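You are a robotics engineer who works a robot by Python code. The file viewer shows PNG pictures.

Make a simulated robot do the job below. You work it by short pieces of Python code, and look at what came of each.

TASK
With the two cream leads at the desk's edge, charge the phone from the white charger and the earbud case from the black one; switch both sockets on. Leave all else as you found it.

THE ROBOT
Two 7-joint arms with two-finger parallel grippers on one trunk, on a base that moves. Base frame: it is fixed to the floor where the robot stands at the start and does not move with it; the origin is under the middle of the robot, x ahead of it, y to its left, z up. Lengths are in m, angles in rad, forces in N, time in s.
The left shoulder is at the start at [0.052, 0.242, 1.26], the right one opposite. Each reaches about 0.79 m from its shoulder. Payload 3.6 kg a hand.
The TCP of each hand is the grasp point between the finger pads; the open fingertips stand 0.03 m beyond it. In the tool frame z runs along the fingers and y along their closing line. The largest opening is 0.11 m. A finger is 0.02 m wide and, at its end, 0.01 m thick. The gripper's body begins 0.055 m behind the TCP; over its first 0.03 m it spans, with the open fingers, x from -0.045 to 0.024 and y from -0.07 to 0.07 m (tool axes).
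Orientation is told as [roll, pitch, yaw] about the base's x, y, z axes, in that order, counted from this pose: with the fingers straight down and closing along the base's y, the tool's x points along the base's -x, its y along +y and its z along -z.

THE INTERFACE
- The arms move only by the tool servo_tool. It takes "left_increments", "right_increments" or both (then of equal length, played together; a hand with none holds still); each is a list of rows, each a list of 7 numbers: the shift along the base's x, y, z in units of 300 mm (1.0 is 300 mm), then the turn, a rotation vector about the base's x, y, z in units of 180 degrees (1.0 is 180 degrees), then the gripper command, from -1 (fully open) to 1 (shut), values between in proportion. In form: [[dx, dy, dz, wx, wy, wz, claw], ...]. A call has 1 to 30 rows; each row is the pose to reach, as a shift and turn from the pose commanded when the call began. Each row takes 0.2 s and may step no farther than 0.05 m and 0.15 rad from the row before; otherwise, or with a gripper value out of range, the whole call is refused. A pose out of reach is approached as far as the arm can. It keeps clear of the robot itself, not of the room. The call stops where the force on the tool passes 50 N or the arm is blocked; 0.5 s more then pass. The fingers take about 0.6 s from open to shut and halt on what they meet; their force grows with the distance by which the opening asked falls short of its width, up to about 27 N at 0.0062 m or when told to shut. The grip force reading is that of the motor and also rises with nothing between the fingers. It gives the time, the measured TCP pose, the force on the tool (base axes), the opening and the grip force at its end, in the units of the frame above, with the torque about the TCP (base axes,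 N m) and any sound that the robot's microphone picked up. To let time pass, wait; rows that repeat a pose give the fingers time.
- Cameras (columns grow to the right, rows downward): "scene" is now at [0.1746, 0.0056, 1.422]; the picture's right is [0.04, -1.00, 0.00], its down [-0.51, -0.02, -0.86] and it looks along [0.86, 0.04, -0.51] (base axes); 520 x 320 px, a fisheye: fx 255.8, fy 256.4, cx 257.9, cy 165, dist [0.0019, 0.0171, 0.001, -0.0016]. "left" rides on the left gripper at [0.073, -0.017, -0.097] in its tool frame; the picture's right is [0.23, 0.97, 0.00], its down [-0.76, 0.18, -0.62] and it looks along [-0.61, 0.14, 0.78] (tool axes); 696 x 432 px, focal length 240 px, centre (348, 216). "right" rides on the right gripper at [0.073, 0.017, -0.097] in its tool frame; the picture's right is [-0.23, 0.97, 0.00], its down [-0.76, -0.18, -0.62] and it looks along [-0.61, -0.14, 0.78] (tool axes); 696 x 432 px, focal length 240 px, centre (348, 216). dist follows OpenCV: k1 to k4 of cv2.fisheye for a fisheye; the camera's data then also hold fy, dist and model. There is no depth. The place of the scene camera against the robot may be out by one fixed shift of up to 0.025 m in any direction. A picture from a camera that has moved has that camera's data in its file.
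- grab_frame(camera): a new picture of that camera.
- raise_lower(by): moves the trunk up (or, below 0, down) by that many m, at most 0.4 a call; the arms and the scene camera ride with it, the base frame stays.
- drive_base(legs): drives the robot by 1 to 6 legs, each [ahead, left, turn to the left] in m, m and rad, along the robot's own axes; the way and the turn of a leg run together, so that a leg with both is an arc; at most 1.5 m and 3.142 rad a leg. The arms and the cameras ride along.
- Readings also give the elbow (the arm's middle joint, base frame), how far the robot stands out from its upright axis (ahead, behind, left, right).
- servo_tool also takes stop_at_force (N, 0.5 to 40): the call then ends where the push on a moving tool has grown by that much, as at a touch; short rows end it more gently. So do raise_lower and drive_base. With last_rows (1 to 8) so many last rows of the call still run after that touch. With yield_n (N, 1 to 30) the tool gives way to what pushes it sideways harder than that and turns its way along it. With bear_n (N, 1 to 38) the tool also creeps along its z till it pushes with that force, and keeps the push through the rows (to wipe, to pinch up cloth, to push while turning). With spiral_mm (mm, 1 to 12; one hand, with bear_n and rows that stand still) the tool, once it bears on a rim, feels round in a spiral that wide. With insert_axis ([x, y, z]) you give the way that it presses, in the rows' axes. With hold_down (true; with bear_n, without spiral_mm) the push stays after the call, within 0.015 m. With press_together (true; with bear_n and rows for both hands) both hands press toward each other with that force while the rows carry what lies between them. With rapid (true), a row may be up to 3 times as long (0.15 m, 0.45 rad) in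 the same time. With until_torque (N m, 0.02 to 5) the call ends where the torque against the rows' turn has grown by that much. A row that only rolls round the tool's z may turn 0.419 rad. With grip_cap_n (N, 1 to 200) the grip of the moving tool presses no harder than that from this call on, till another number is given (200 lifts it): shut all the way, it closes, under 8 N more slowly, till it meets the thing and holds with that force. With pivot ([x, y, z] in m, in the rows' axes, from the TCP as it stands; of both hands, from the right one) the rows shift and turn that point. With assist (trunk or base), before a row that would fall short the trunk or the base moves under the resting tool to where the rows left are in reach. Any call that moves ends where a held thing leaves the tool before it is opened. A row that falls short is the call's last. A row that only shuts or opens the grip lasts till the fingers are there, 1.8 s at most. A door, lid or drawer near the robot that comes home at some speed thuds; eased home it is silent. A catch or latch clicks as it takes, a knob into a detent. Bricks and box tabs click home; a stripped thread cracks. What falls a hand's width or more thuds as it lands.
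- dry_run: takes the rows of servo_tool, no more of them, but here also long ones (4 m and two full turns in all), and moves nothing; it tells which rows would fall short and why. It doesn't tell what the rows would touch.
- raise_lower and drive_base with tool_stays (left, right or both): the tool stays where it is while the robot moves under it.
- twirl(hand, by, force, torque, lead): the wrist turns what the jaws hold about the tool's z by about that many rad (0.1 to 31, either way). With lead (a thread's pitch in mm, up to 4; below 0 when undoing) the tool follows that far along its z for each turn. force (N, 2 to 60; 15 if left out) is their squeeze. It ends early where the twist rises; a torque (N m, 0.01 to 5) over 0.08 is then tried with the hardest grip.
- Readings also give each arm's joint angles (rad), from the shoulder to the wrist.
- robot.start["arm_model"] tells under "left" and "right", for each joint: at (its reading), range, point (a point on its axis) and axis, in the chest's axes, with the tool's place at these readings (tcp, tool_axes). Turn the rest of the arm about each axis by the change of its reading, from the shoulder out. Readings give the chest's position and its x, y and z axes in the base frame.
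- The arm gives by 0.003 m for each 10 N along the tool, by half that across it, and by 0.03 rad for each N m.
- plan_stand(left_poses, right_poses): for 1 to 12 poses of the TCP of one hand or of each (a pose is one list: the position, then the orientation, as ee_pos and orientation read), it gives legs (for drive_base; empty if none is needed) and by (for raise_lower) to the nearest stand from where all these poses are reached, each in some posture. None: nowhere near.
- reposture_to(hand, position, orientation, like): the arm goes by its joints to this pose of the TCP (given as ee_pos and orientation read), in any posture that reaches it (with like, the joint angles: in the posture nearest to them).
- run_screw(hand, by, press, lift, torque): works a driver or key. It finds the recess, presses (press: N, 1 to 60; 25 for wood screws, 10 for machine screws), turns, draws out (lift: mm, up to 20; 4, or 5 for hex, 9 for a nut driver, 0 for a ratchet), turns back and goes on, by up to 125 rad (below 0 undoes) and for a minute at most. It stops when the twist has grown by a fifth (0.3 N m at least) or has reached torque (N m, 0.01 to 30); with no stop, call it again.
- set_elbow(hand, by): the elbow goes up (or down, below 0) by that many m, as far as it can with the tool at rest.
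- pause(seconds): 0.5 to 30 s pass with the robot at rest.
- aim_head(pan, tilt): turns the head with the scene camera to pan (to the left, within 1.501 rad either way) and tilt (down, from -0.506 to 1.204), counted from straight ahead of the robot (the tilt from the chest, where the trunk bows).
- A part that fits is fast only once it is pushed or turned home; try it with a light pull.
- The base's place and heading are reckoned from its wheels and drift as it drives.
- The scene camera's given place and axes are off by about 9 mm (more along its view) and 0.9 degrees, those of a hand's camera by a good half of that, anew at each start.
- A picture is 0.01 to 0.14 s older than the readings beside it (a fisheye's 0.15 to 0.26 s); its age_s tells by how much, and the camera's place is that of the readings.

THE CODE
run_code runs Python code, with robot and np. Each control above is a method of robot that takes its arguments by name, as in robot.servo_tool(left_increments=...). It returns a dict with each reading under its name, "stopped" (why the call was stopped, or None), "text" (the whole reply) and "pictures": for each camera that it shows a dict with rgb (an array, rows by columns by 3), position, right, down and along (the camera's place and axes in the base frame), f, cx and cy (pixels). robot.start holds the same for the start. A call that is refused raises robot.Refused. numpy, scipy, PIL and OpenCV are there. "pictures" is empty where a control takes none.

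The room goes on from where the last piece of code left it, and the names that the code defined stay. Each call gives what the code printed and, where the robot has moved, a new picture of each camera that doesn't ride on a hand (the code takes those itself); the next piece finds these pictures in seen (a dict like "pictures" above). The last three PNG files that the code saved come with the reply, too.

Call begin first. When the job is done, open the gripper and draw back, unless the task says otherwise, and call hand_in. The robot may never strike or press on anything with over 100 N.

Request:
begin()

```text
The code runs in /workdir/runs/start0.
clock: 0.0
left_ee_pos: [0.4222, 0.3381, 0.7404]
left_orientation: [0.0, 0.001, 0.0]
left_wrist_force: [0.2, 1.2, 0.3]
left_wrist_torque: [0.01, 0.0, 0.0]
left_width: 0.1099
left_finger_force: 0.0
left_joint angles: [0.569, 0.756, -0.956, 1.354, 1.304, -1.417, 0.888]
left_elbow: [0.179, 0.4417, 1.0501]
right_ee_pos: [0.4724, -0.0469, 0.7657]
right_orientation: [0.0, 0.002, -0.005]
right_wrist_force: [-0.4, 0.0, 0.4]
right_wrist_torque: [-0.01, -0.01, 0.01]
right_width: 0.1099
right_finger_force: 0.0
right_joint angles: [1.265, 0.068, -2.049, 1.005, -1.972, 1.11, -2.37]
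right_elbow: [0.3356, -0.2373, 1.1268]
trunk travel left (down, up): [-0.375, 0.388]
robot x, y, heading: [-0.0005, 0.0015, 0.001]
stands out: [0.532, 0.297, 0.514, 0.315]
chest position: [0.0326, 0.0007, 1.2609]
chest axes: [[0.996, 0.0, -0.0891], [0.0, 1.0, -0.0001], [0.0891, 0.0001, 0.996]]
head pan, tilt: [0.044, 0.531]
at 0 s; pictures: scene
```

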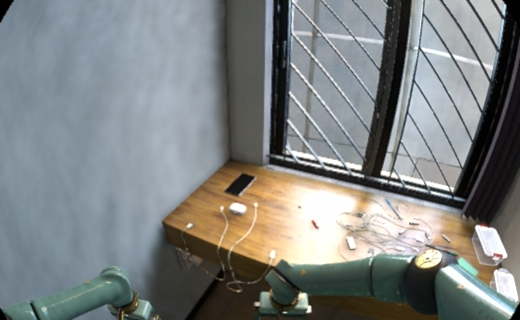

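```python
from PIL import Image
import cv2, json
print({k:v for k,v in robot.start.items() if k not in ('pictures','text')})
def save(p,name,s=2,crop=None):
    a=p['rgb']
    if crop: a=a[crop[1]:crop[3],crop[0]:crop[2]]
    Image.fromarray(a).resize((int(a.shape[1]*s),int(a.shape[0]*s)),Image.BICUBIC).save(name)
def grab(c):
    r=robot.grab_frame(camera=c); return r['pictures'][c]
p=grab('scene'); print({k:v for k,v in p.items() if k!='rgb'})
save(p,'scene.png',4,(130,140,400,320))
pl=grab('left'); save(pl,'l.png',1.5); print({k:v for k,v in pl.items() if k!='rgb'})
pr=grab('right'); save(pr,'r.png',1.5)
```

```text
{'stopped': None, 'clock': 0.0, 'left_ee_pos': [0.4222, 0.3381, 0.7404], 'left_orientation': [0.0, 0.001, 0.0], 'left_wrist_force': [0.2, 1.2, 0.3], 'left_wrist_torque': [0.01, 0.0, 0.0], 'left_width': 0.1099, 'left_finger_force': 0.0, 'left_joint angles': [0.569, 0.756, -0.956, 1.354, 1.304, -1.417, 0.888], 'left_elbow': [0.179, 0.4417, 1.0501], 'right_ee_pos': [0.4724, -0.0469, 0.7657], 'right_orientation': [0.0, 0.002, -0.005], 'right_wrist_force': [-0.4, 0.0, 0.4], 'right_wrist_torque': [-0.01, -0.01, 0.01], 'right_width': 0.1099, 'right_finger_force': 0.0, 'right_joint angles': [1.265, 0.068, -2.049, 1.005, -1.972, 1.11, -2.37], 'right_elbow': [0.3356, -0.2373, 1.1268], 'trunk travel left (down, up)': [-0.375, 0.388], 'robot x, y, heading': [-0.0005, 0.0015, 0.001], 'stands out': [0.532, 0.297, 0.514, 0.315], 'chest position': [0.0326, 0.0007, 1.2609], 'chest axes': [[0.996, 0.0, -0.0891], [0.0, 1.0, -0.0001], [0.0891, 0.0001, 0.996]], 'head pan, tilt': [0.044, 0.531], 'arm_model': {'left': {'at': [0.56898, 0.7566, -0.95627, 1.35385, 1.30341, -1.41738, 0.8889], 'range': [[-1.15192, 2.96706], [-0.40143, 2.56563], [-2.56563, 2.56563], [0.03491, 2.51327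], [-2.86234, 2.86234], [-2.86234, 2.86234], [-3.00197, 3.00197]], 'point': [[0.0194, 0.1735, 0.0002], [0.0194, 0.2415, 0.0003], [0.0561, 0.3058, -0.0571], [0.1647, 0.4384, -0.1955], [0.2496, 0.4218, -0.2386], [0.4168, 0.3371, -0.2953], [0.4217, 0.3371, -0.3501]], 'axis': [[0.0, -1.0, -0.0001], [0.8422, -0.0001, 0.5392], [-0.3921, -0.6865, 0.6123], [-0.4747, -0.4191, -0.7739], [-0.8539, 0.4324, 0.2896], [-0.7138, -0.5463, 0.4381], [-0.0893, 0.0, 0.996]], 'slides': [False, False, False, False, False, False, False], 'tcp': [0.4338, 0.3371, -0.4846], 'tool_axes': [[-0.996, -0.0008, -0.0893], [-0.0008, 1.0, 0.0], [0.0893, 0.0, -0.996]]}, 'right': {'at': [1.26484, 0.06737, -2.04954, 1.00583, -1.97292, 1.10933, -2.37068], 'range': [[-1.15192, 2.96706], [-0.40143, 2.56563], [-2.56563, 2.56563], [0.03491, 2.51327], [-2.86234, 2.86234], [-2.86234, 2.86234], [-3.00197, 3.00197]], 'point': [[0.0194, -0.1739, 0.0002], [0.0194, -0.2419, 0.0002], [0.1084, -0.2482, -0.0279], [0.3139, -0.2371, -0.1068], [0.3792, -0.1869, -0.1574], [0.4655, -0.0475, -0.2645], [0.4703, -0.0475, -0.3193]], 'axis': [[0.0, -1.0, -0.0001], [-0.3008, 0.0001, -0.9537], [0.9515, -0.0673, -0.3001], [0.2965, 0.4595, 0.8372], [0.4406, 0.7119, -0.5468], [-0.5553, 0.6235, -0.5504], [0.0877, 0.001, -0.9961]], 'slides': [False, False, False, False, False, False, False], 'tcp': [0.4822, -0.0473, -0.4538], 'tool_axes': [[-0.9961, 0.0032, -0.0877], [0.0031, 1.0, 0.0012], [0.0877, 0.001, -0.9961]]}}}
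{'position': array([0.1746, 0.0056, 1.422 ]), 'right': array([ 4.38e-02, -9.99e-01,  1.00e-04]), 'down': array([-0.5065, -0.0223, -0.862 ]), 'along': array([ 0.8611,  0.0377, -0.507 ]), 'f': 255.8, 'cx': 257.9, 'cy': 165.0, 'fy': 256.4, 'dist': array([ 0.0019,  0.0171,  0.001 , -0.0016]), 'model': 'fisheye', 'age_s': 0.247}
{'position': array([0.3498, 0.3204, 0.8362]), 'right': array([-2.266e-01,  9.740e-01,  6.000e-04]), 'down': array([0.7623, 0.177 , 0.6226]), 'along': array([ 0.6062,  0.1416, -0.7826]), 'f': 239.7, 'cx': 348.0, 'cy': 216.0, 'age_s': 0.085}
at 0 s; pictures: scene.png, l.png, r.png
```

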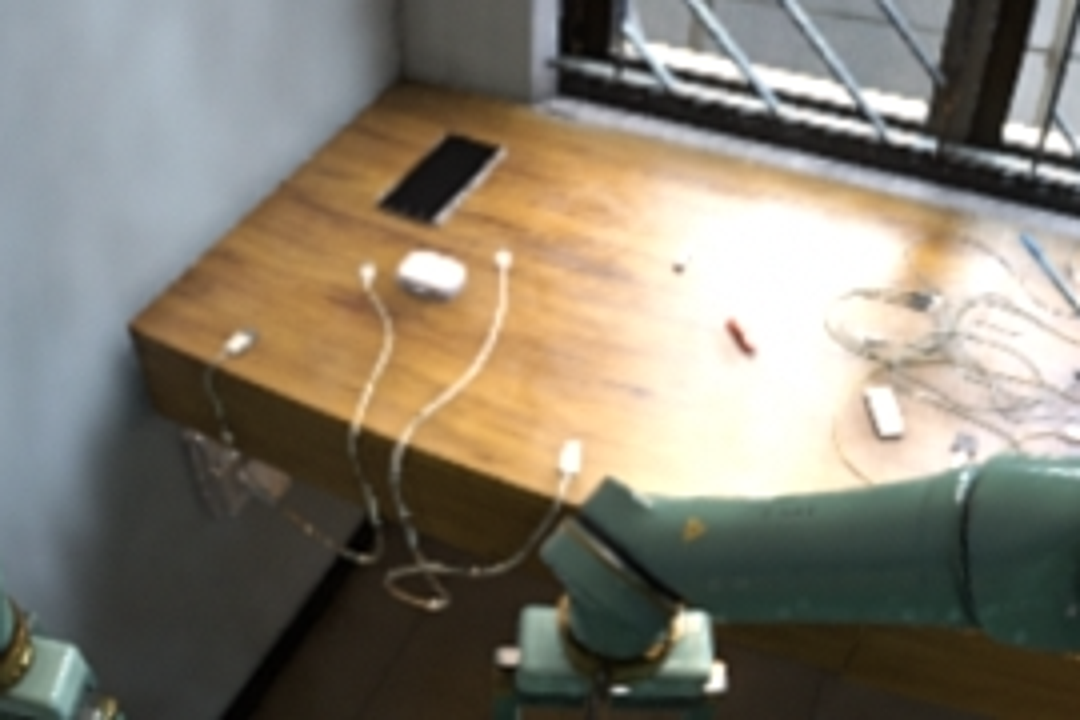

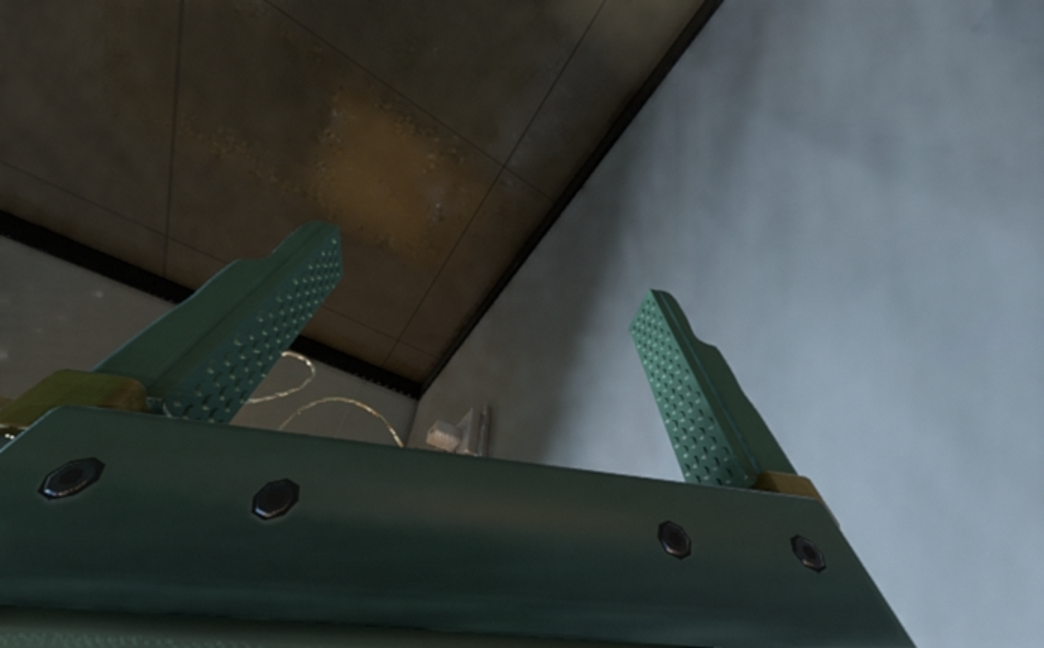

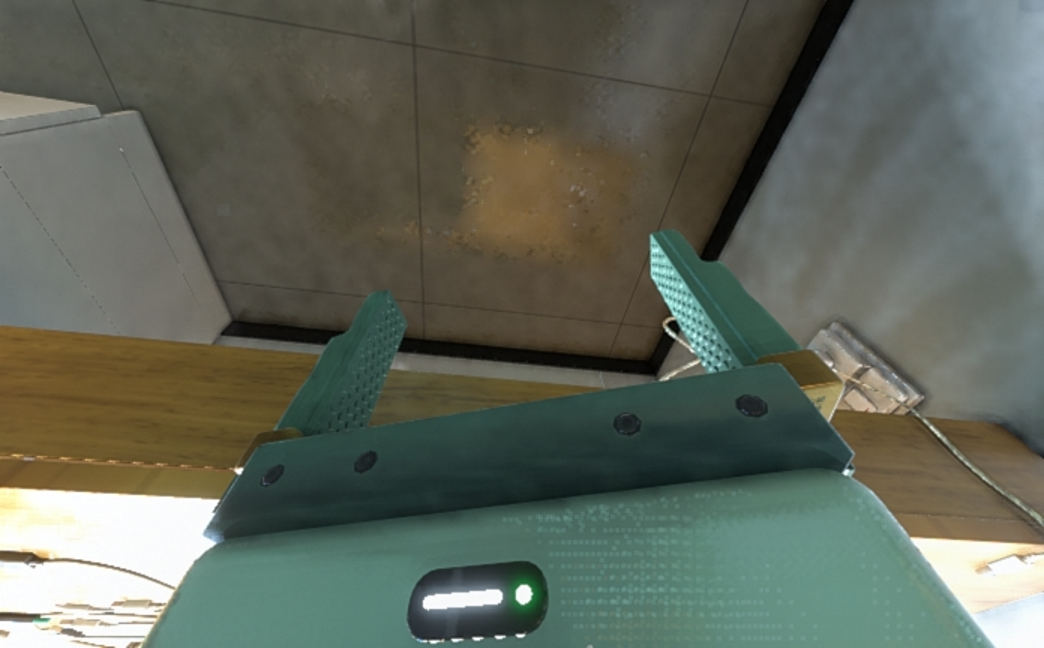

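```python
from scipy.spatial.transform import Rotation as Rot
import time
np.set_printoptions(precision=4,suppress=True,linewidth=150)
def ray(p,u,v):
    if p.get('model')=='fisheye':
        K=np.array([[p['f'],0,p['cx']],[0,p['fy'],p['cy']],[0,0,1.]])
        x=(u-p['cx'])/p['f']; y=(v-p['cy'])/p['fy']; td=np.hypot(x,y); th=td; k=p['dist']
        for i in range(20):
            th=td/(1+k[0]*th**2+k[1]*th**4+k[2]*th**6+k[3]*th**8)
        s=np.sin(th)/max(td,1e-9)
        d=x*s*p['right']+y*s*p['down']+np.cos(th)*p['along']
    else:
        d=(u-p['cx'])/p['f']*p['right']+(v-p['cy'])/p['f']*p['down']+p['along']
    return d/np.linalg.norm(d)
def proj(p,X):
    d=np.asarray(X)-p['position']; x,y,z=d@p['right'],d@p['down'],d@p['along']
    if p.get('model')=='fisheye':
        r=np.hypot(x,y); th=np.arctan2(r,z); k=p['dist']; td=th*(1+k[0]*th**2+k[1]*th**4+k[2]*th**6+k[3]*th**8)
        return np.array([p['cx']+p['f']*td*x/r,p['cy']+p['fy']*td*y/r])
    return np.array([p['cx']+p['f']*x/z,p['cy']+p['f']*y/z])
def onz(p,u,v,z):
    d=ray(p,u,v); return p['position']+d*(z-p['position'][2])/d[2]
def onplane(p,u,v,P0,n):
    d=ray(p,u,v); return p['position']+d*((np.asarray(P0)-p['position'])@n)/(d@n)
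def tri(obs):
    A=np.zeros((3,3));b=np.zeros(3)
    for p,u,v in obs:
        d=ray(p,u,v);M=np.eye(3)-np.outer(d,d);A+=M;b+=M@p['position']
    X=np.linalg.solve(A,b)
    return X,[np.round(proj(p,X)-[u,v],1) for p,u,v in obs]
p0=p
for nm,(u,v) in dict(c1=(163,222),c2=(230,161),edge=(268,265),phone=(240,185),case=(238,208),e1=(222,208),e2=(256,205),a1=(190,226),a2=(272,255)).items():
    print(nm,onz(p0,u,v,0.75))
r=robot.aim_head(pan=0.3,tilt=0.8); print(r['text'])
p1=grab('scene'); save(p1,'s1.png',2)
r=robot.aim_head(pan=-0.7,tilt=0.8)
p2=grab('scene'); save(p2,'s2.png',2)
r=robot.aim_head(pan=1.2,tilt=0.8)
p3=grab('scene'); save(p3,'s3.png',2)
```

```text
c1 [0.8583 0.4095 0.75  ]
c2 [1.3514 0.2064 0.75  ]
edge [ 0.6855 -0.0046  0.75  ]
phone [1.1319 0.1297 0.75  ]
case [0.9685 0.1214 0.75  ]
e1 [0.9644 0.1868 0.75  ]
e2 [0.9915 0.0492 0.75  ]
a1 [0.8485 0.2936 0.75  ]
a2 [ 0.7284 -0.0172  0.75  ]
clock: 1.2
left_ee_pos: [0.4221, 0.3381, 0.7404]
left_orientation: [0.0, 0.001, 0.0]
left_wrist_force: [0.0, 0.3, -0.5]
left_wrist_torque: [0.0, 0.04, 0.0]
left_width: 0.1099
left_finger_force: 0.0
left_joint angles: [0.569, 0.756, -0.956, 1.354, 1.304, -1.417, 0.888]
left_elbow: [0.179, 0.4417, 1.0501]
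right_ee_pos: [0.4724, -0.0469, 0.7657]
right_orientation: [0.0, 0.002, -0.005]
right_wrist_force: [-0.2, 0.4, -0.1]
right_wrist_torque: [-0.03, 0.0, 0.01]
right_width: 0.1099
right_finger_force: 0.0
right_joint angles: [1.265, 0.068, -2.049, 1.005, -1.972, 1.11, -2.37]
right_elbow: [0.3356, -0.2373, 1.1268]
trunk travel left (down, up): [-0.375, 0.388]
robot x, y, heading: [-0.0005, 0.0015, 0.001]
stands out: [0.532, 0.297, 0.514, 0.315]
chest position: [0.0326, 0.0007, 1.2609]
chest axes: [[0.996, 0.0, -0.0891], [0.0, 1.0, -0.0002], [0.0891, 0.0002, 0.996]]
head pan, tilt: [0.298, 0.801]
at 5 s; pictures: scene, s1.png, s2.png, s3.png
```

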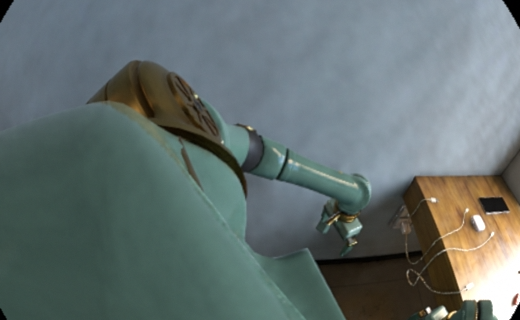

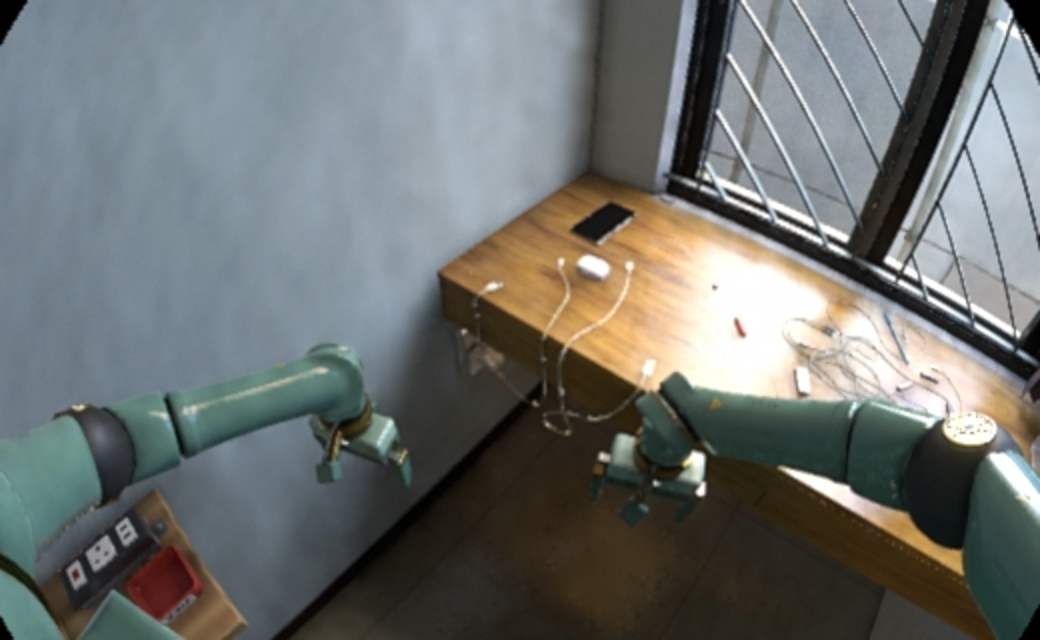

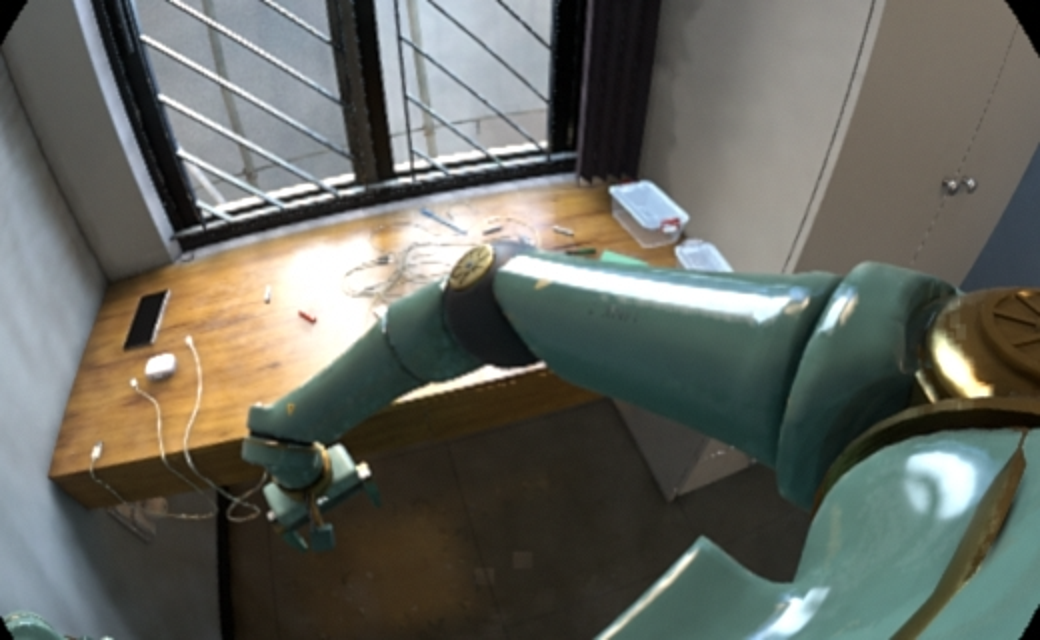

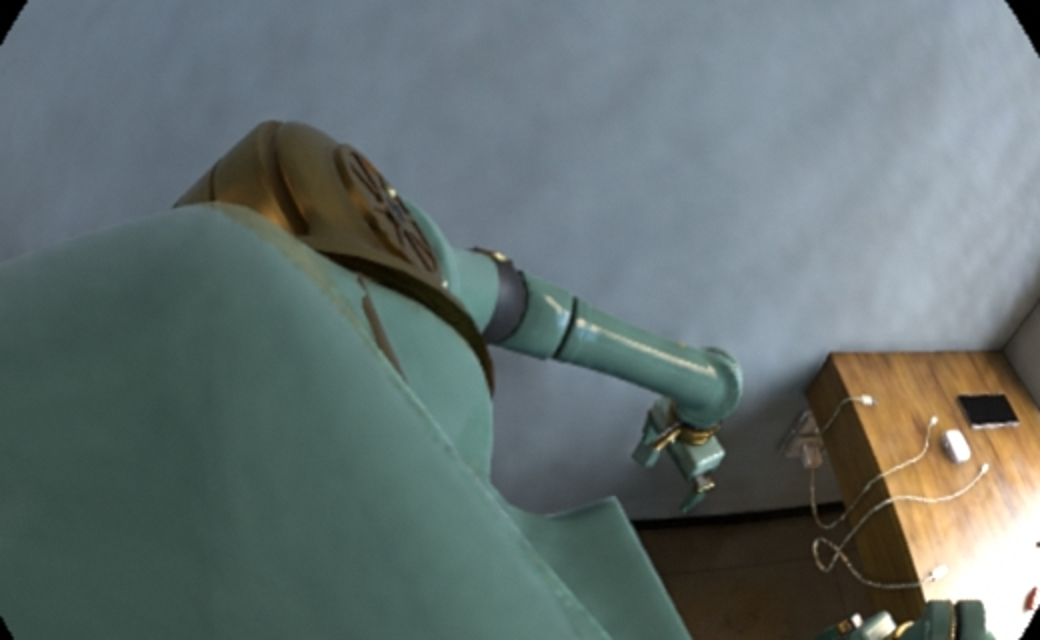

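```python
r=robot.aim_head(pan=0.55,tilt=1.15)
p4=grab('scene'); save(p4,'s1.png',2)
r=robot.aim_head(pan=-1.4,tilt=0.9)
p5=grab('scene'); save(p5,'s2.png',2)
r=robot.aim_head(pan=0.3,tilt=0.75)
p6=grab('scene'); save(p6,'s3.png',5,(200,90,360,240))
```

```text
at 11 s; pictures: scene, s1.png, s2.png, s3.png
```

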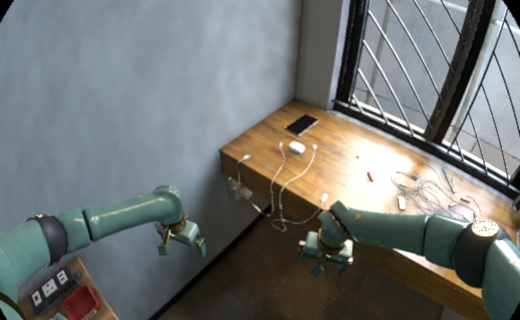

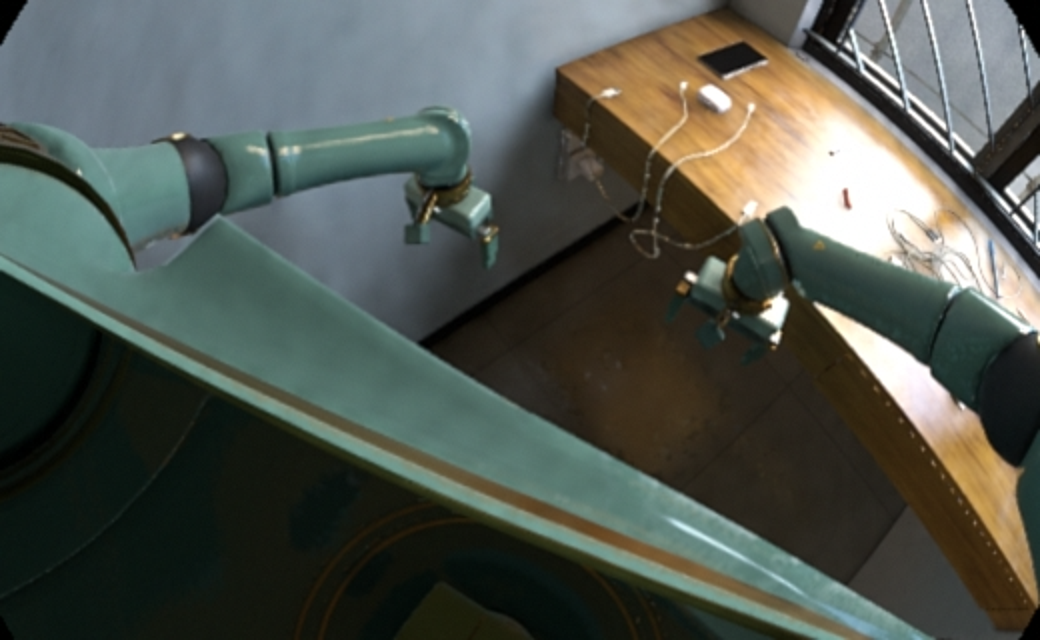

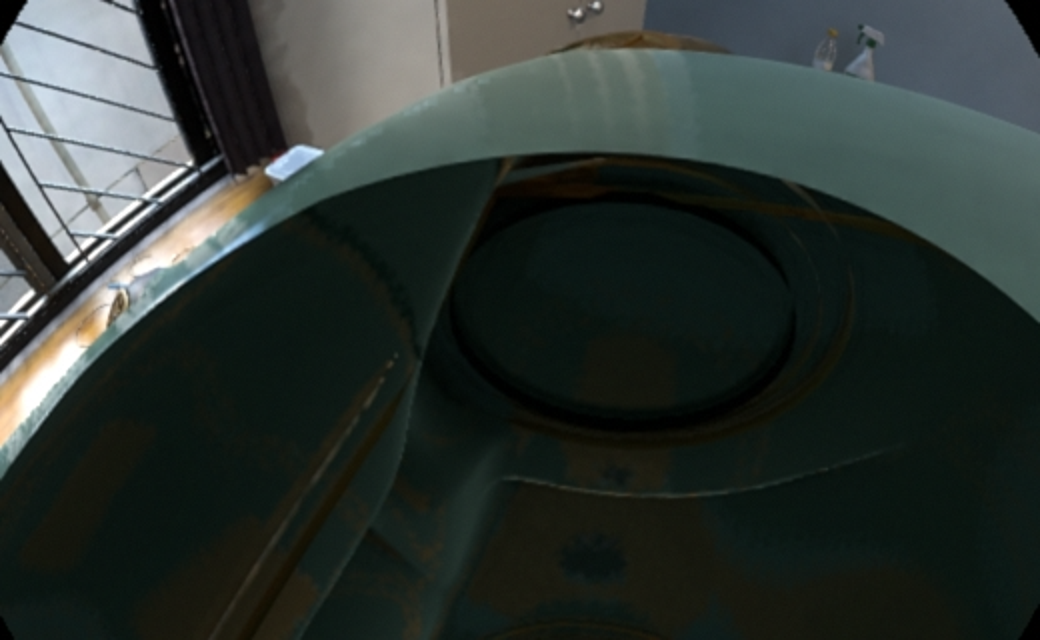

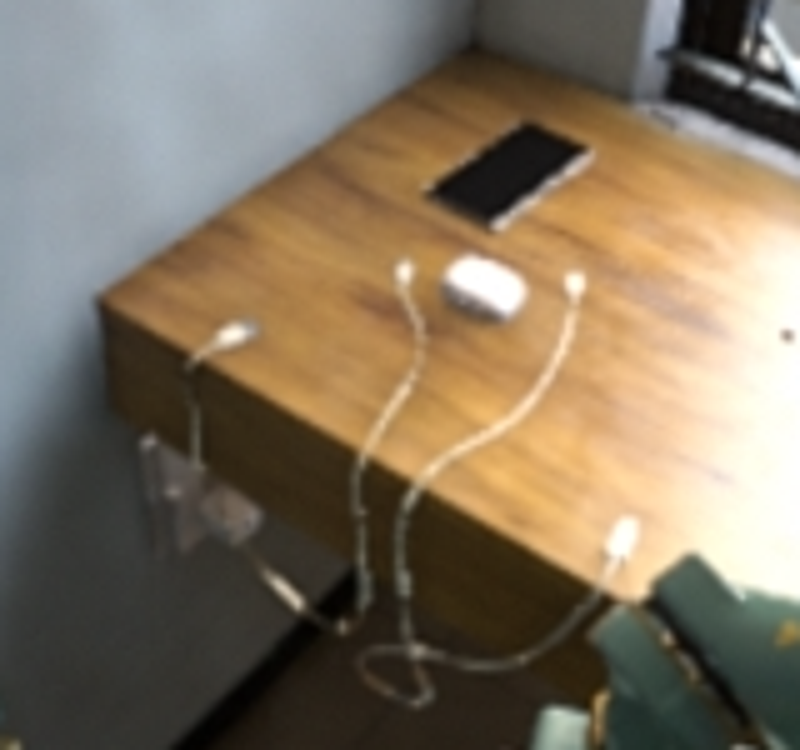

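```python
print(tri([(pl,310,288),(pr,580,250),(p0,186,259)]))
print('desk corner',tri([(pr,1030/1.5,455/1.5),(p0,163,222)]))
print('A plug',tri([(pr,1010/1.5,565/1.5),(p0,190,226)]))
print('floor corner',onz(pl,420/1.5,397/1.5,0),onz(pr,657/1.5,372/1.5,0),onz(pr,850/1.5,0,0),onz(pl,720/1.5,0,0))
for z in (0,0.4,0.6): print('side',z,onz(p1,50,280,z),onz(p1,123,313,z),onz(p1,78,246,z))
R0=np.diag([-1.,1,-1])
def Rof(o): return Rot.from_euler('xyz',o).as_matrix()@R0
def oof(R): return Rot.from_matrix(R@R0.T).as_euler('xyz')
S={'r':robot.start}
def upd(r):
    S['r']=r; return r
def pose(h):
    r=S['r']; return np.array(r[h+'_ee_pos']),Rof(r[h+'_orientation'])
G={'left':-1.,'right':-1.}
def gw(w): return float(np.clip(1-2*w/0.11,-1,1))
def mkrows(h,P,R=None,g=None,step=0.04,astep=0.12,P0=None,R0_=None,hold=0):
    p,Rc=pose(h)
    if P is None: P=p
    if R is None: R=Rc
    d=np.asarray(P)-p; w=Rot.from_matrix(R@Rc.T).as_rotvec()
    n=max(1,int(np.ceil(max(np.linalg.norm(d)/step,np.linalg.norm(w)/astep))))
    g=G[h] if g is None else g
    rows=[list(d*(i/n)/0.3)+list(w*(i/n)/np.pi)+[g] for i in range(1,n+1)]
    rows+= [rows[-1]]*hold
    return [[float(x) for x in r] for r in rows]
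def brief(r,h=None):
    for k in ([h] if h else ['left','right']):
        print(k,'pos',r[k+'_ee_pos'],'ori',r[k+'_orientation'],'F',r[k+'_wrist_force'],'T',r[k+'_wrist_torque'],'w',r[k+'_width'],'ff',r[k+'_finger_force'],'elb',r[k+'_elbow'])
    ex=[l for l in r['text'].split('\n') if not l.startswith(('left_','right_','clock','trunk travel','robot x','stands out','chest','head pan'))]
    print('  t',r['clock'],'stopped',r['stopped'],ex)
def move(h,P=None,R=None,g=None,step=0.04,astep=0.12,hold=0,q=False,**kw):
    if g is not None: G[h]=g
    for it in range(4):
        rows=mkrows(h,P,R,None,step,astep,hold=hold)
        more=len(rows)>30
        r=upd(robot.servo_tool(**{h+'_increments':rows[:30]},**kw))
        if not more or r['stopped']: break
    if not q: brief(r,h)
    return r
def dry(h,P,R=None):
    rows=mkrows(h,P,R,None,0.1,0.3)
    r=robot.dry_run(**{h+'_increments':rows}); print(r['text']); return r
def look(h,name=None,s=1.5,crop=None,flip=False):
    p=grab(h); a=p['rgb']
    if crop: a=a[crop[1]:crop[3],crop[0]:crop[2]]
    if flip: a=a[::-1,::-1]
    Image.fromarray(a).resize((int(a.shape[1]*s),int(a.shape[0]*s)),Image.BICUBIC).save(name or h+'.png')
    return p
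upd(robot.pause(seconds=0.5)); brief(S['r'])
```

```text
(array([0.8628, 0.353 , 0.5077]), [array([2.5, 8.5]), array([-3.3, -4.2]), array([1.5, 2.1])])
desk corner (array([0.976 , 0.4991, 0.6118]), [array([-7. ,  8.6]), array([-2.8,  3.2])])
A plug (array([0.8467, 0.296 , 0.7488]), [array([-2.3,  1.5]), array([-0.7,  0.5])])
floor corner [1.4012 0.1946 0.    ] [1.3785 0.2139 0.    ] [0.4846 0.5523 0.    ] [0.2219 0.6431 0.    ]
side 0 [0.0305 1.4289 0.    ] [0.1227 0.8102 0.    ] [0.3453 1.3764 0.    ]
side 0.4 [0.066  1.0271 0.4   ] [0.1317 0.5863 0.4   ] [0.2903 0.9896 0.4   ]
side 0.6 [0.0838 0.8262 0.6   ] [0.1362 0.4744 0.6   ] [0.2628 0.7963 0.6   ]
left pos [0.4221, 0.3381, 0.7404] ori [0.0, 0.001, 0.0] F [0.0, 0.2, -0.2] T [0.01, 0.02, 0.03] w 0.1099 ff 0.1 elb [0.179, 0.4417, 1.0501]
right pos [0.4724, -0.0469, 0.7658] ori [0.0, 0.002, -0.005] F [0.0, 0.6, 0.2] T [0.04, 0.0, 0.0] w 0.1099 ff 0.2 elb [0.3356, -0.2373, 1.1268]
  t 11.5 stopped None []
at 11 s; pictures: scene
```

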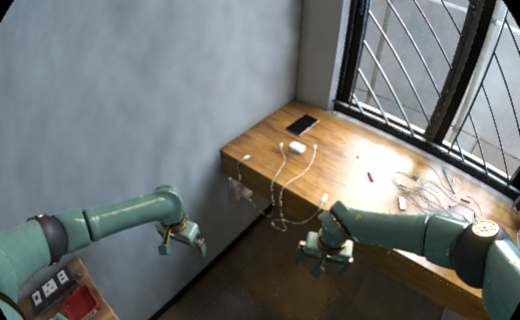

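```python
r=move('left',[0.42,0.30,0.98])
dry('left',[0.42,0.30,0.98],Rof([0,0,2.0]))
```

```text
left pos [0.4206, 0.3, 0.9786] ori [0.0, -0.001, 0.002] F [1.1, 0.0, 0.2] T [0.04, 0.03, 0.01] w 0.1099 ff 0.1 elb [0.2044, 0.4935, 1.1504]
  t 13.3 stopped None ["left joints allow a turn about the tool's z of: [4.887, -1.571]"]
left hand would fall short: row 7 (row 7: joint 3, 7 at its end (1 is at the shoulder); short by 0.003 m and 0.157 rad; another posture of the arm reaches the last pose; with assist the robot looks for a place from which the rows are in reach)
at 13 s; pictures: scene
```

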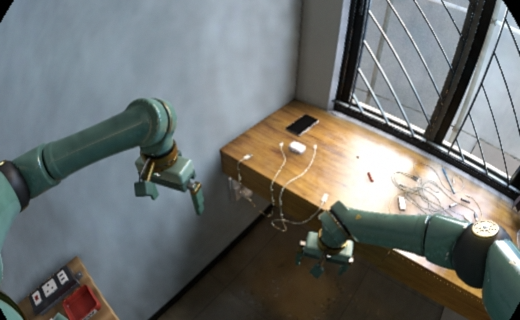

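```python
r=move('left',[0.40,0.30,0.98],Rof([0,0,1.5]))
pl1=look('left',flip=True)
```

```text
left pos [0.3999, 0.3004, 0.9809] ori [0.003, 0.001, 1.496] F [-0.2, 0.0, 0.5] T [0.02, 0.0, 0.01] w 0.1099 ff 0.1 elb [0.1974, 0.5062, 1.1758]
  t 16.2 stopped None ["left joints allow a turn about the tool's z of: [6.283, 0.0]"]
at 16 s; pictures: scene, left.png
```

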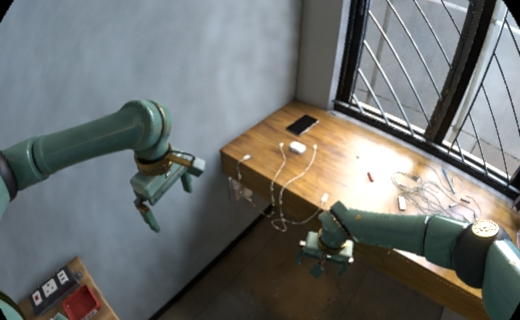

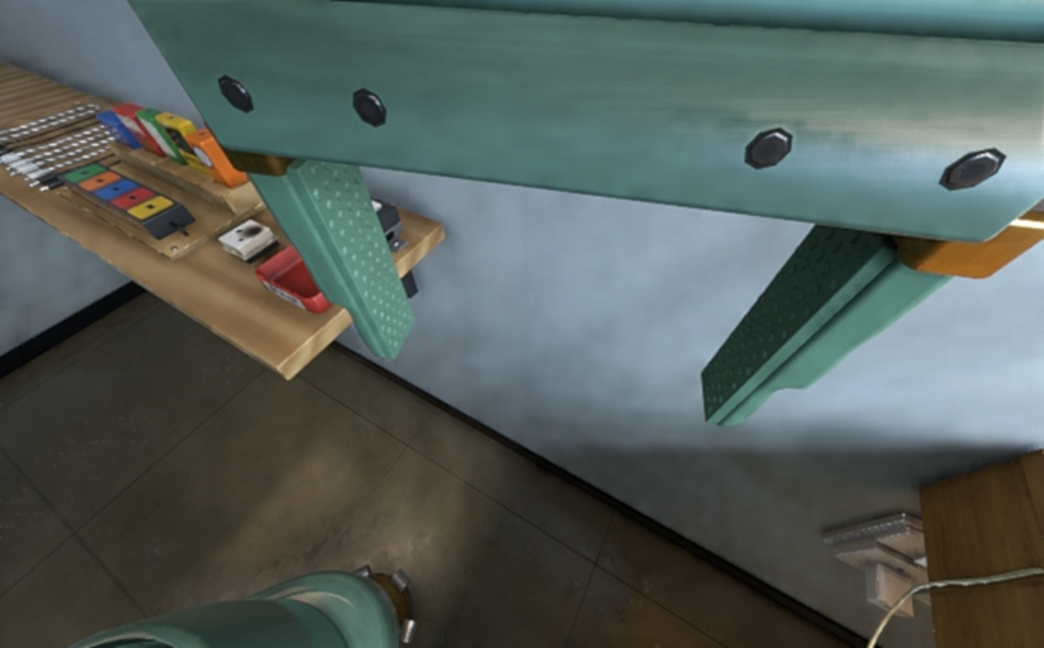

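```python
def fl(x,y,s=1.5): return (695.5-(x+.5)/s, 431.5-(y+.5)/s)
print(tri([(pl1,*fl(443,226)),(p1,78,246)]))
print(tri([(pl1,*fl(281,366)),(p1,123,313)]))
print('floor',[onz(pl1,*fl(*q),0) for q in [(335,343),(620,512),(850,645)]])
th=np.radians(-21.5)
U=np.array([np.cos(th),np.sin(th),0]);V=np.array([-np.sin(th),np.cos(th),0]);Z=np.array([0,0,1.])
def W(u,v,z): return u*U+v*V+z*Z
def RM(P): P=np.asarray(P); return np.array([P@U,P@V,P[2]])
# camera in tool
CAM={}
for h,pp in (('left',pl),('right',pr)):
    P=np.array(robot.start[h+'_ee_pos']);R=Rof(robot.start[h+'_orientation'])
    CAM[h]=(R.T@(pp['position']-P), R.T@np.stack([pp['right'],pp['down'],pp['along']],1))
print(CAM)
def campose(h,C,T,down):
    a=np.asarray(T)-C;a/=np.linalg.norm(a);d=np.asarray(down,float);d=d-a*(d@a);d/=np.linalg.norm(d);rr=np.cross(d,a)
    R=np.stack([rr,d,a],1)@CAM[h][1].T
    u_,s_,vt=np.linalg.svd(R);R=u_@vt
    return C-R@CAM[h][0],R
def Rzx(z,x):
    z=np.asarray(z,float);z=z/np.linalg.norm(z);x=np.asarray(x,float);x=x-z*(x@z);x/=np.linalg.norm(x)
    return np.stack([x,np.cross(z,x),z],1)
r=move('left',[0.40,0.30,0.98],Rof([0,0,0]))
```

```text
(array([0.2383, 0.6276, 0.7713]), [array([-0.4,  1. ]), array([0.5, 0.6])])
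(array([0.14  , 0.3807, 0.767 ]), [array([-0. ,  0.1]), array([0., 0.])])
floor [array([-0.3884,  0.88  ,  0.    ]), array([0.6397, 0.4725, 0.    ]), array([1.1419, 0.2803, 0.    ])]
{'left': (array([ 0.0725, -0.0177, -0.0957]), array([[ 0.2266, -0.7617, -0.607 ],
       [ 0.974 ,  0.177 ,  0.1416],
       [-0.0004, -0.6234,  0.782 ]])), 'right': (array([ 0.0715,  0.0174, -0.0955]), array([[-0.2262, -0.7612, -0.6078],
       [ 0.974 , -0.1771, -0.1407],
       [-0.0005, -0.6237,  0.7816]]))}
left pos [0.3988, 0.2984, 0.98] ori [-0.001, 0.001, 0.003] F [0.3, 0.1, -0.3] T [-0.02, -0.01, 0.0] w 0.1099 ff 0.1 elb [0.197, 0.5045, 1.1659]
  t 19.2 stopped None ["left joints allow a turn about the tool's z of: [4.887, -1.396]"]
at 19 s; pictures: scene
```

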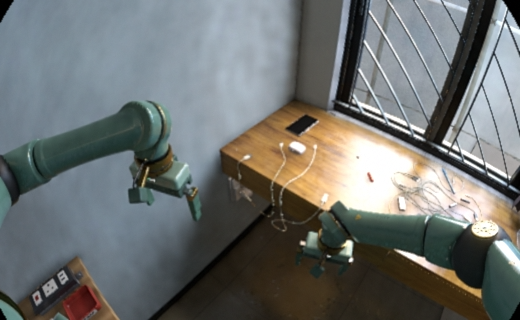

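```python
r=move('right',[0.40,-0.15,0.98],Rof([0,0,0]))
r=upd(robot.drive_base(legs=[[0,0,th]])); brief(r); print(r['robot x, y, heading'])
r=upd(robot.raise_lower(by=-0.3)); brief(r); print(r['chest position'],r['chest axes'],r['stands out'],r['trunk travel left (down, up)'])
r=upd(robot.aim_head(pan=0.6,tilt=0.5))
p7=grab('scene'); save(p7,'s1.png',2)
```

```text
right pos [0.3977, -0.1494, 0.9785] ori [0.004, -0.003, -0.004] F [-0.1, 0.3, -0.3] T [0.0, 0.0, 0.02] w 0.1099 ff 0.0 elb [0.3205, -0.401, 1.2898]
  t 21.0 stopped None ["right joints allow a turn about the tool's z of: [5.76, -0.873]"]
left pos [0.4817, 0.1316, 0.9798] ori [-0.001, 0.002, -0.372] F [-1.0, 0.4, 0.2] T [-0.02, 0.0, 0.01] w 0.1099 ff 0.0 elb [0.366, 0.3974, 1.1671]
right pos [0.3137, -0.2841, 0.9783] ori [-0.001, 0.002, -0.381] F [0.2, 0.1, 0.2] T [-0.01, 0.0, -0.03] w 0.1099 ff 0.1 elb [0.1481, -0.4883, 1.292]
  t 22.6 stopped None []
[-0.001, 0.0017, -0.375]
left pos [0.4801, 0.1315, 0.681] ori [-0.002, 0.002, -0.369] F [1.1, 0.5, 0.1] T [-0.04, 0.0, 0.02] w 0.1099 ff 0.0 elb [0.4193, 0.4144, 0.8947]
right pos [0.315, -0.2851, 0.6779] ori [0.001, 0.004, -0.381] F [0.0, 0.4, -0.6] T [0.01, 0.01, -0.01] w 0.1099 ff 0.0 elb [0.2371, -0.5478, 0.9614]
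  t 26.8 stopped None []
[0.137, -0.0552, 0.9637] [[0.8484, -0.3352, -0.4097], [0.3674, 0.9301, -0.0001], [0.3811, -0.1505, 0.9122]] [0.49, 0.271, 0.607, 0.496] [-0.076, 0.687]
at 28 s; pictures: scene, s1.png
```

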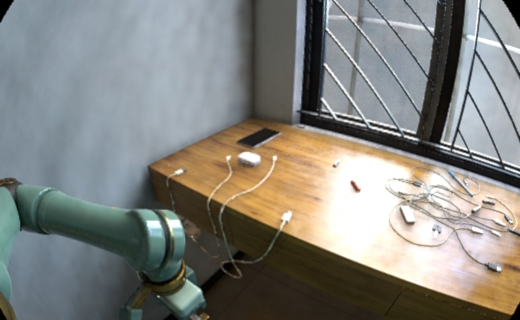

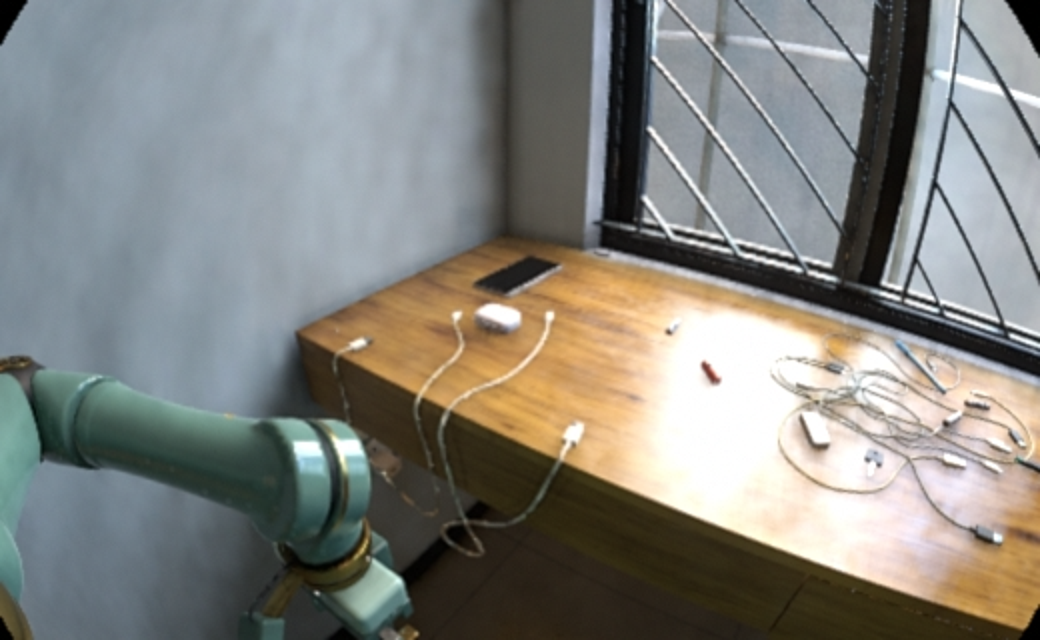

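```python
P,R=campose('left',W(0.45,0.43,0.50),W(0.68,0.68,0.55),Z)
print(RM(P),oof(R)); dry('left',P,R)
```

```text
[0.5309 0.519  0.5164] [ 0.3712 -1.0009  0.0183]
every row is in reach
at 28 s; pictures: scene
```

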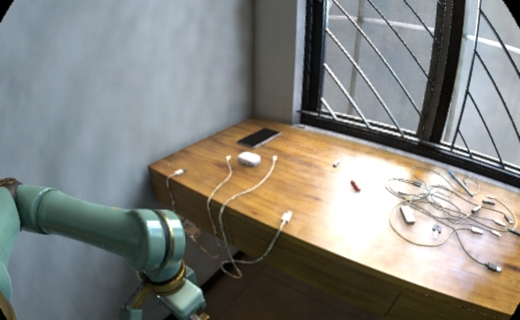

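```python
from scipy.spatial.transform import Slerp
def mid(h,P,R,t):
    p,Rc=pose(h); w=Rot.from_matrix(R@Rc.T).as_rotvec()
    return p+(np.asarray(P)-p)*t, Rot.from_rotvec(w*t).as_matrix()@Rc
def brief(r,h=None):
    for k in ([h] if h else ['left','right']):
        print(k,'uvz',RM(r[k+'_ee_pos']),'ori',r[k+'_orientation'],'F(uvz)',np.round(RM(r[k+'_wrist_force']),1),'T',np.round(RM(r[k+'_wrist_torque']),2),'w',r[k+'_width'],'ff',r[k+'_finger_force'],'elb',np.round(RM(r[k+'_elbow']),2))
    ex=[l for l in r['text'].split('\n') if not l.startswith(('left_','right_','clock','trunk travel','robot x','stands out','chest','head pan')) and 'joints allow' not in l]
    print('  t',r['clock'],'stopped',r['stopped'],ex)
r=move('left',*mid('left',P,R,0.5))
if RM(r['left_elbow'])[1]<0.58:
    r=move('left',P,R)
pl2=look('left',flip=True)
```

```text
left uvz [0.4653 0.409  0.5975] ori [0.216, -0.483, -0.153] F(uvz) [-0.5  0.7  0.3] T [ 0.02 -0.   -0.02] w 0.1099 ff 0.1 elb [0.22 0.54 0.89]
  t 29.7 stopped None []
left uvz [0.5294 0.5168 0.5152] ori [0.37, -0.998, 0.022] F(uvz) [-0.3 -0.6  0.6] T [ 0.01 -0.02 -0.03] w 0.1099 ff 0.0 elb [0.23 0.51 0.8 ]
  t 31.2 stopped None []
at 31 s; pictures: scene, left.png
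```

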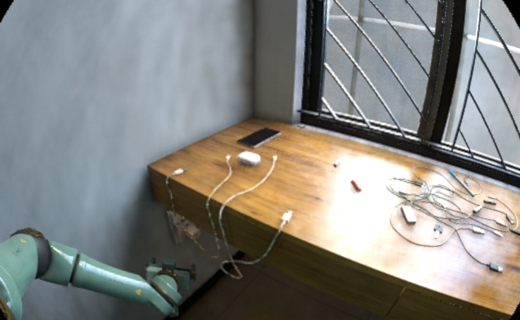

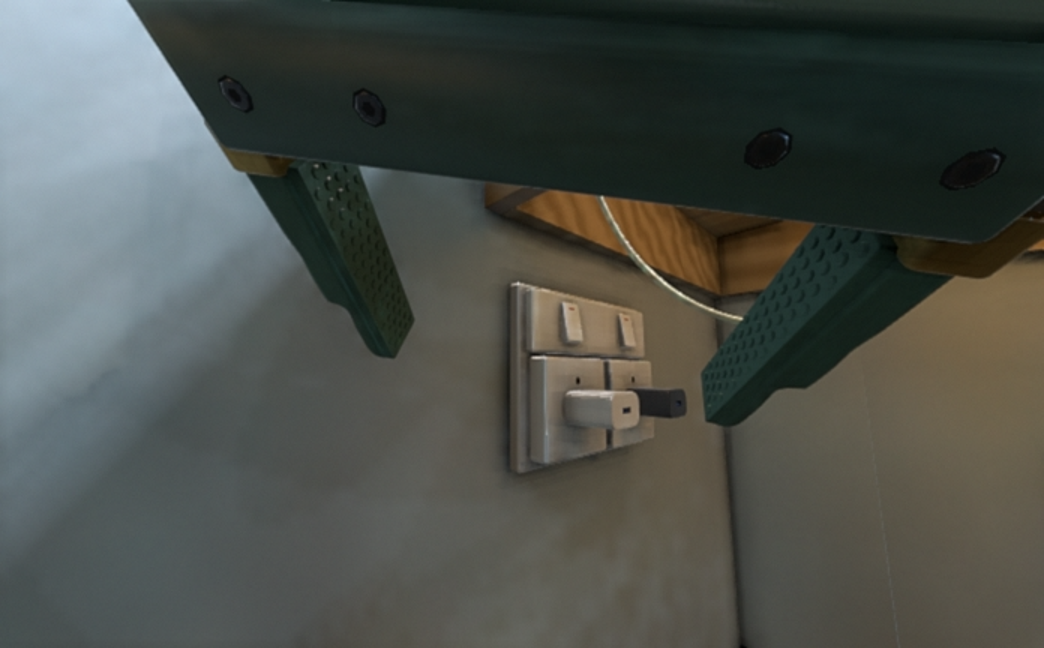

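```python
def zoom(p,name,c,half=(60,45),s=8,flip=False,gain=1.0,grid=True,marks=None,interp=Image.BICUBIC):
    from PIL import ImageDraw
    H,Wd=p['rgb'].shape[:2]
    x0=int(max(0,min(Wd-2*half[0],round(c[0]-half[0]))));y0=int(max(0,min(H-2*half[1],round(c[1]-half[1]))));x1=x0+2*half[0];y1=y0+2*half[1]
    a=np.clip(p['rgb'][y0:y1,x0:x1].astype(float)*gain,0,255).astype(np.uint8)
    if flip:a=a[::-1,::-1]
    im=Image.fromarray(a).resize(((x1-x0)*s,(y1-y0)*s),interp);d=ImageDraw.Draw(im)
    def tp(u,v):
        X=(u-x0+.5)*s;Y=(v-y0+.5)*s
        return ((im.size[0]-X,im.size[1]-Y) if flip else (X,Y))
    if grid:
        st=10 if half[0]<=80 else 20
        for u in range((x0//st+1)*st,x1,st):
            X,_=tp(u,y0);d.line([(X,0),(X,8)],fill=(255,255,0));d.text((X-8,10),str(u),fill=(255,255,0))
        for v in range((y0//st+1)*st,y1,st):
            _,Y=tp(x0,v);d.line([(0,Y),(8,Y)],fill=(255,255,0));d.text((10,Y-5),str(v),fill=(255,255,0))
    for m in (marks or []):
        X,Y=tp(*m);d.line([(X-4,Y),(X+4,Y)],fill=(255,0,0));d.line([(X,Y-4),(X,Y+4)],fill=(255,0,0))
    im.save(name)
    ZM[name]=(x0,y0,s,flip,im.size)
ZM={}
def zp(name,X,Y):
    x0,y0,s,flip,sz=ZM[name]
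    if flip: X=sz[0]-X;Y=sz[1]-Y
    return (X/s-.5+x0,Y/s-.5+y0)
zoom(pl2,'z1.png',fl(600,380),(72,72),7,True,1.6)
```

```text
at 31 s; pictures: z1.png
```

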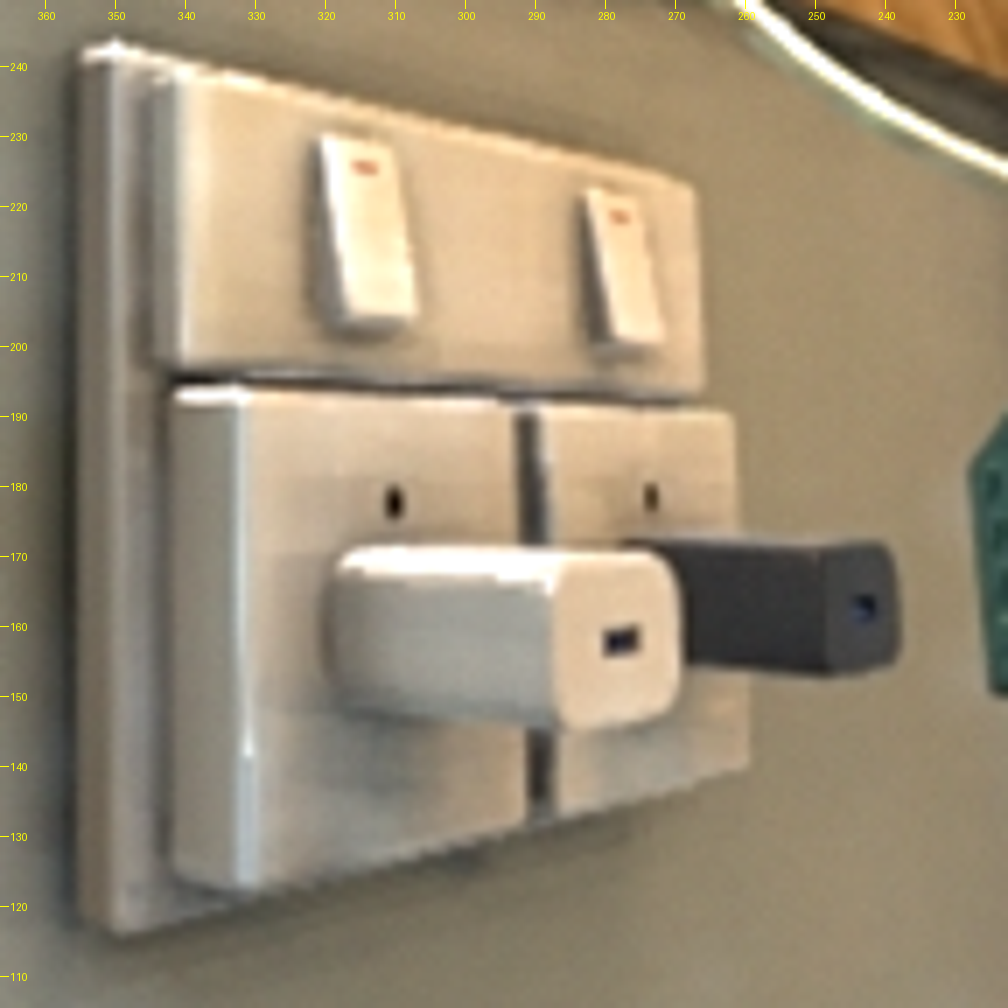

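```python
p8=grab('scene'); zoom(p8,'z1.png',(220,215),(85,80),6,False,1.3)
for nm,q in dict(wport=(277.7,158),bport=(243,163),sw1=(312,204),sw2=(276,201),tl=(350,243),bl=(349,116)).items():
    print(nm,[RM(onplane(pl2,*q,W(0,v,0),V)) for v in (0.61,0.63,0.68)])
for q in [(172,205),(190,232),(205,250),(217,257),(218,248),(222,265),(238,277),(240,262),(255,262),(275,240)]:
    print(q,RM(onplane(p8,*q,W(0.64,0,0),U)))
```

```text
wport [array([0.741 , 0.61  , 0.4682]), array([0.7737, 0.63  , 0.4648]), array([0.8554, 0.68  , 0.4562])]
bport [array([0.8462, 0.61  , 0.4696]), array([0.8907, 0.63  , 0.4663]), array([1.0019, 0.68  , 0.4581])]
sw1 [array([0.6705, 0.61  , 0.5256]), array([0.6953, 0.63  , 0.5286]), array([0.7574, 0.68  , 0.536 ])]
sw2 [array([0.7499, 0.61  , 0.5265]), array([0.7836, 0.63  , 0.5296]), array([0.8678, 0.68  , 0.5373])]
tl [array([0.61  , 0.61  , 0.5621]), array([0.6281, 0.63  , 0.5692]), array([0.6732, 0.68  , 0.5868])]
bl [array([0.6116, 0.61  , 0.4369]), array([0.6298, 0.63  , 0.43  ]), array([0.6754, 0.68  , 0.4126])]
(172, 205) [0.64   0.6094 0.66  ]
(190, 232) [0.64   0.5458 0.5868]
(205, 250) [0.64   0.4906 0.5437]
(217, 257) [0.64   0.4422 0.5452]
(218, 248) [0.64   0.4323 0.5905]
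(222, 265) [0.64   0.4263 0.5198]
(238, 277) [0.64   0.3681 0.5065]
(240, 262) [0.64   0.3563 0.5836]
(255, 262) [0.64   0.308  0.6171]
(275, 240) [0.64   0.2558 0.7252]
at 31 s; pictures: z1.png
```

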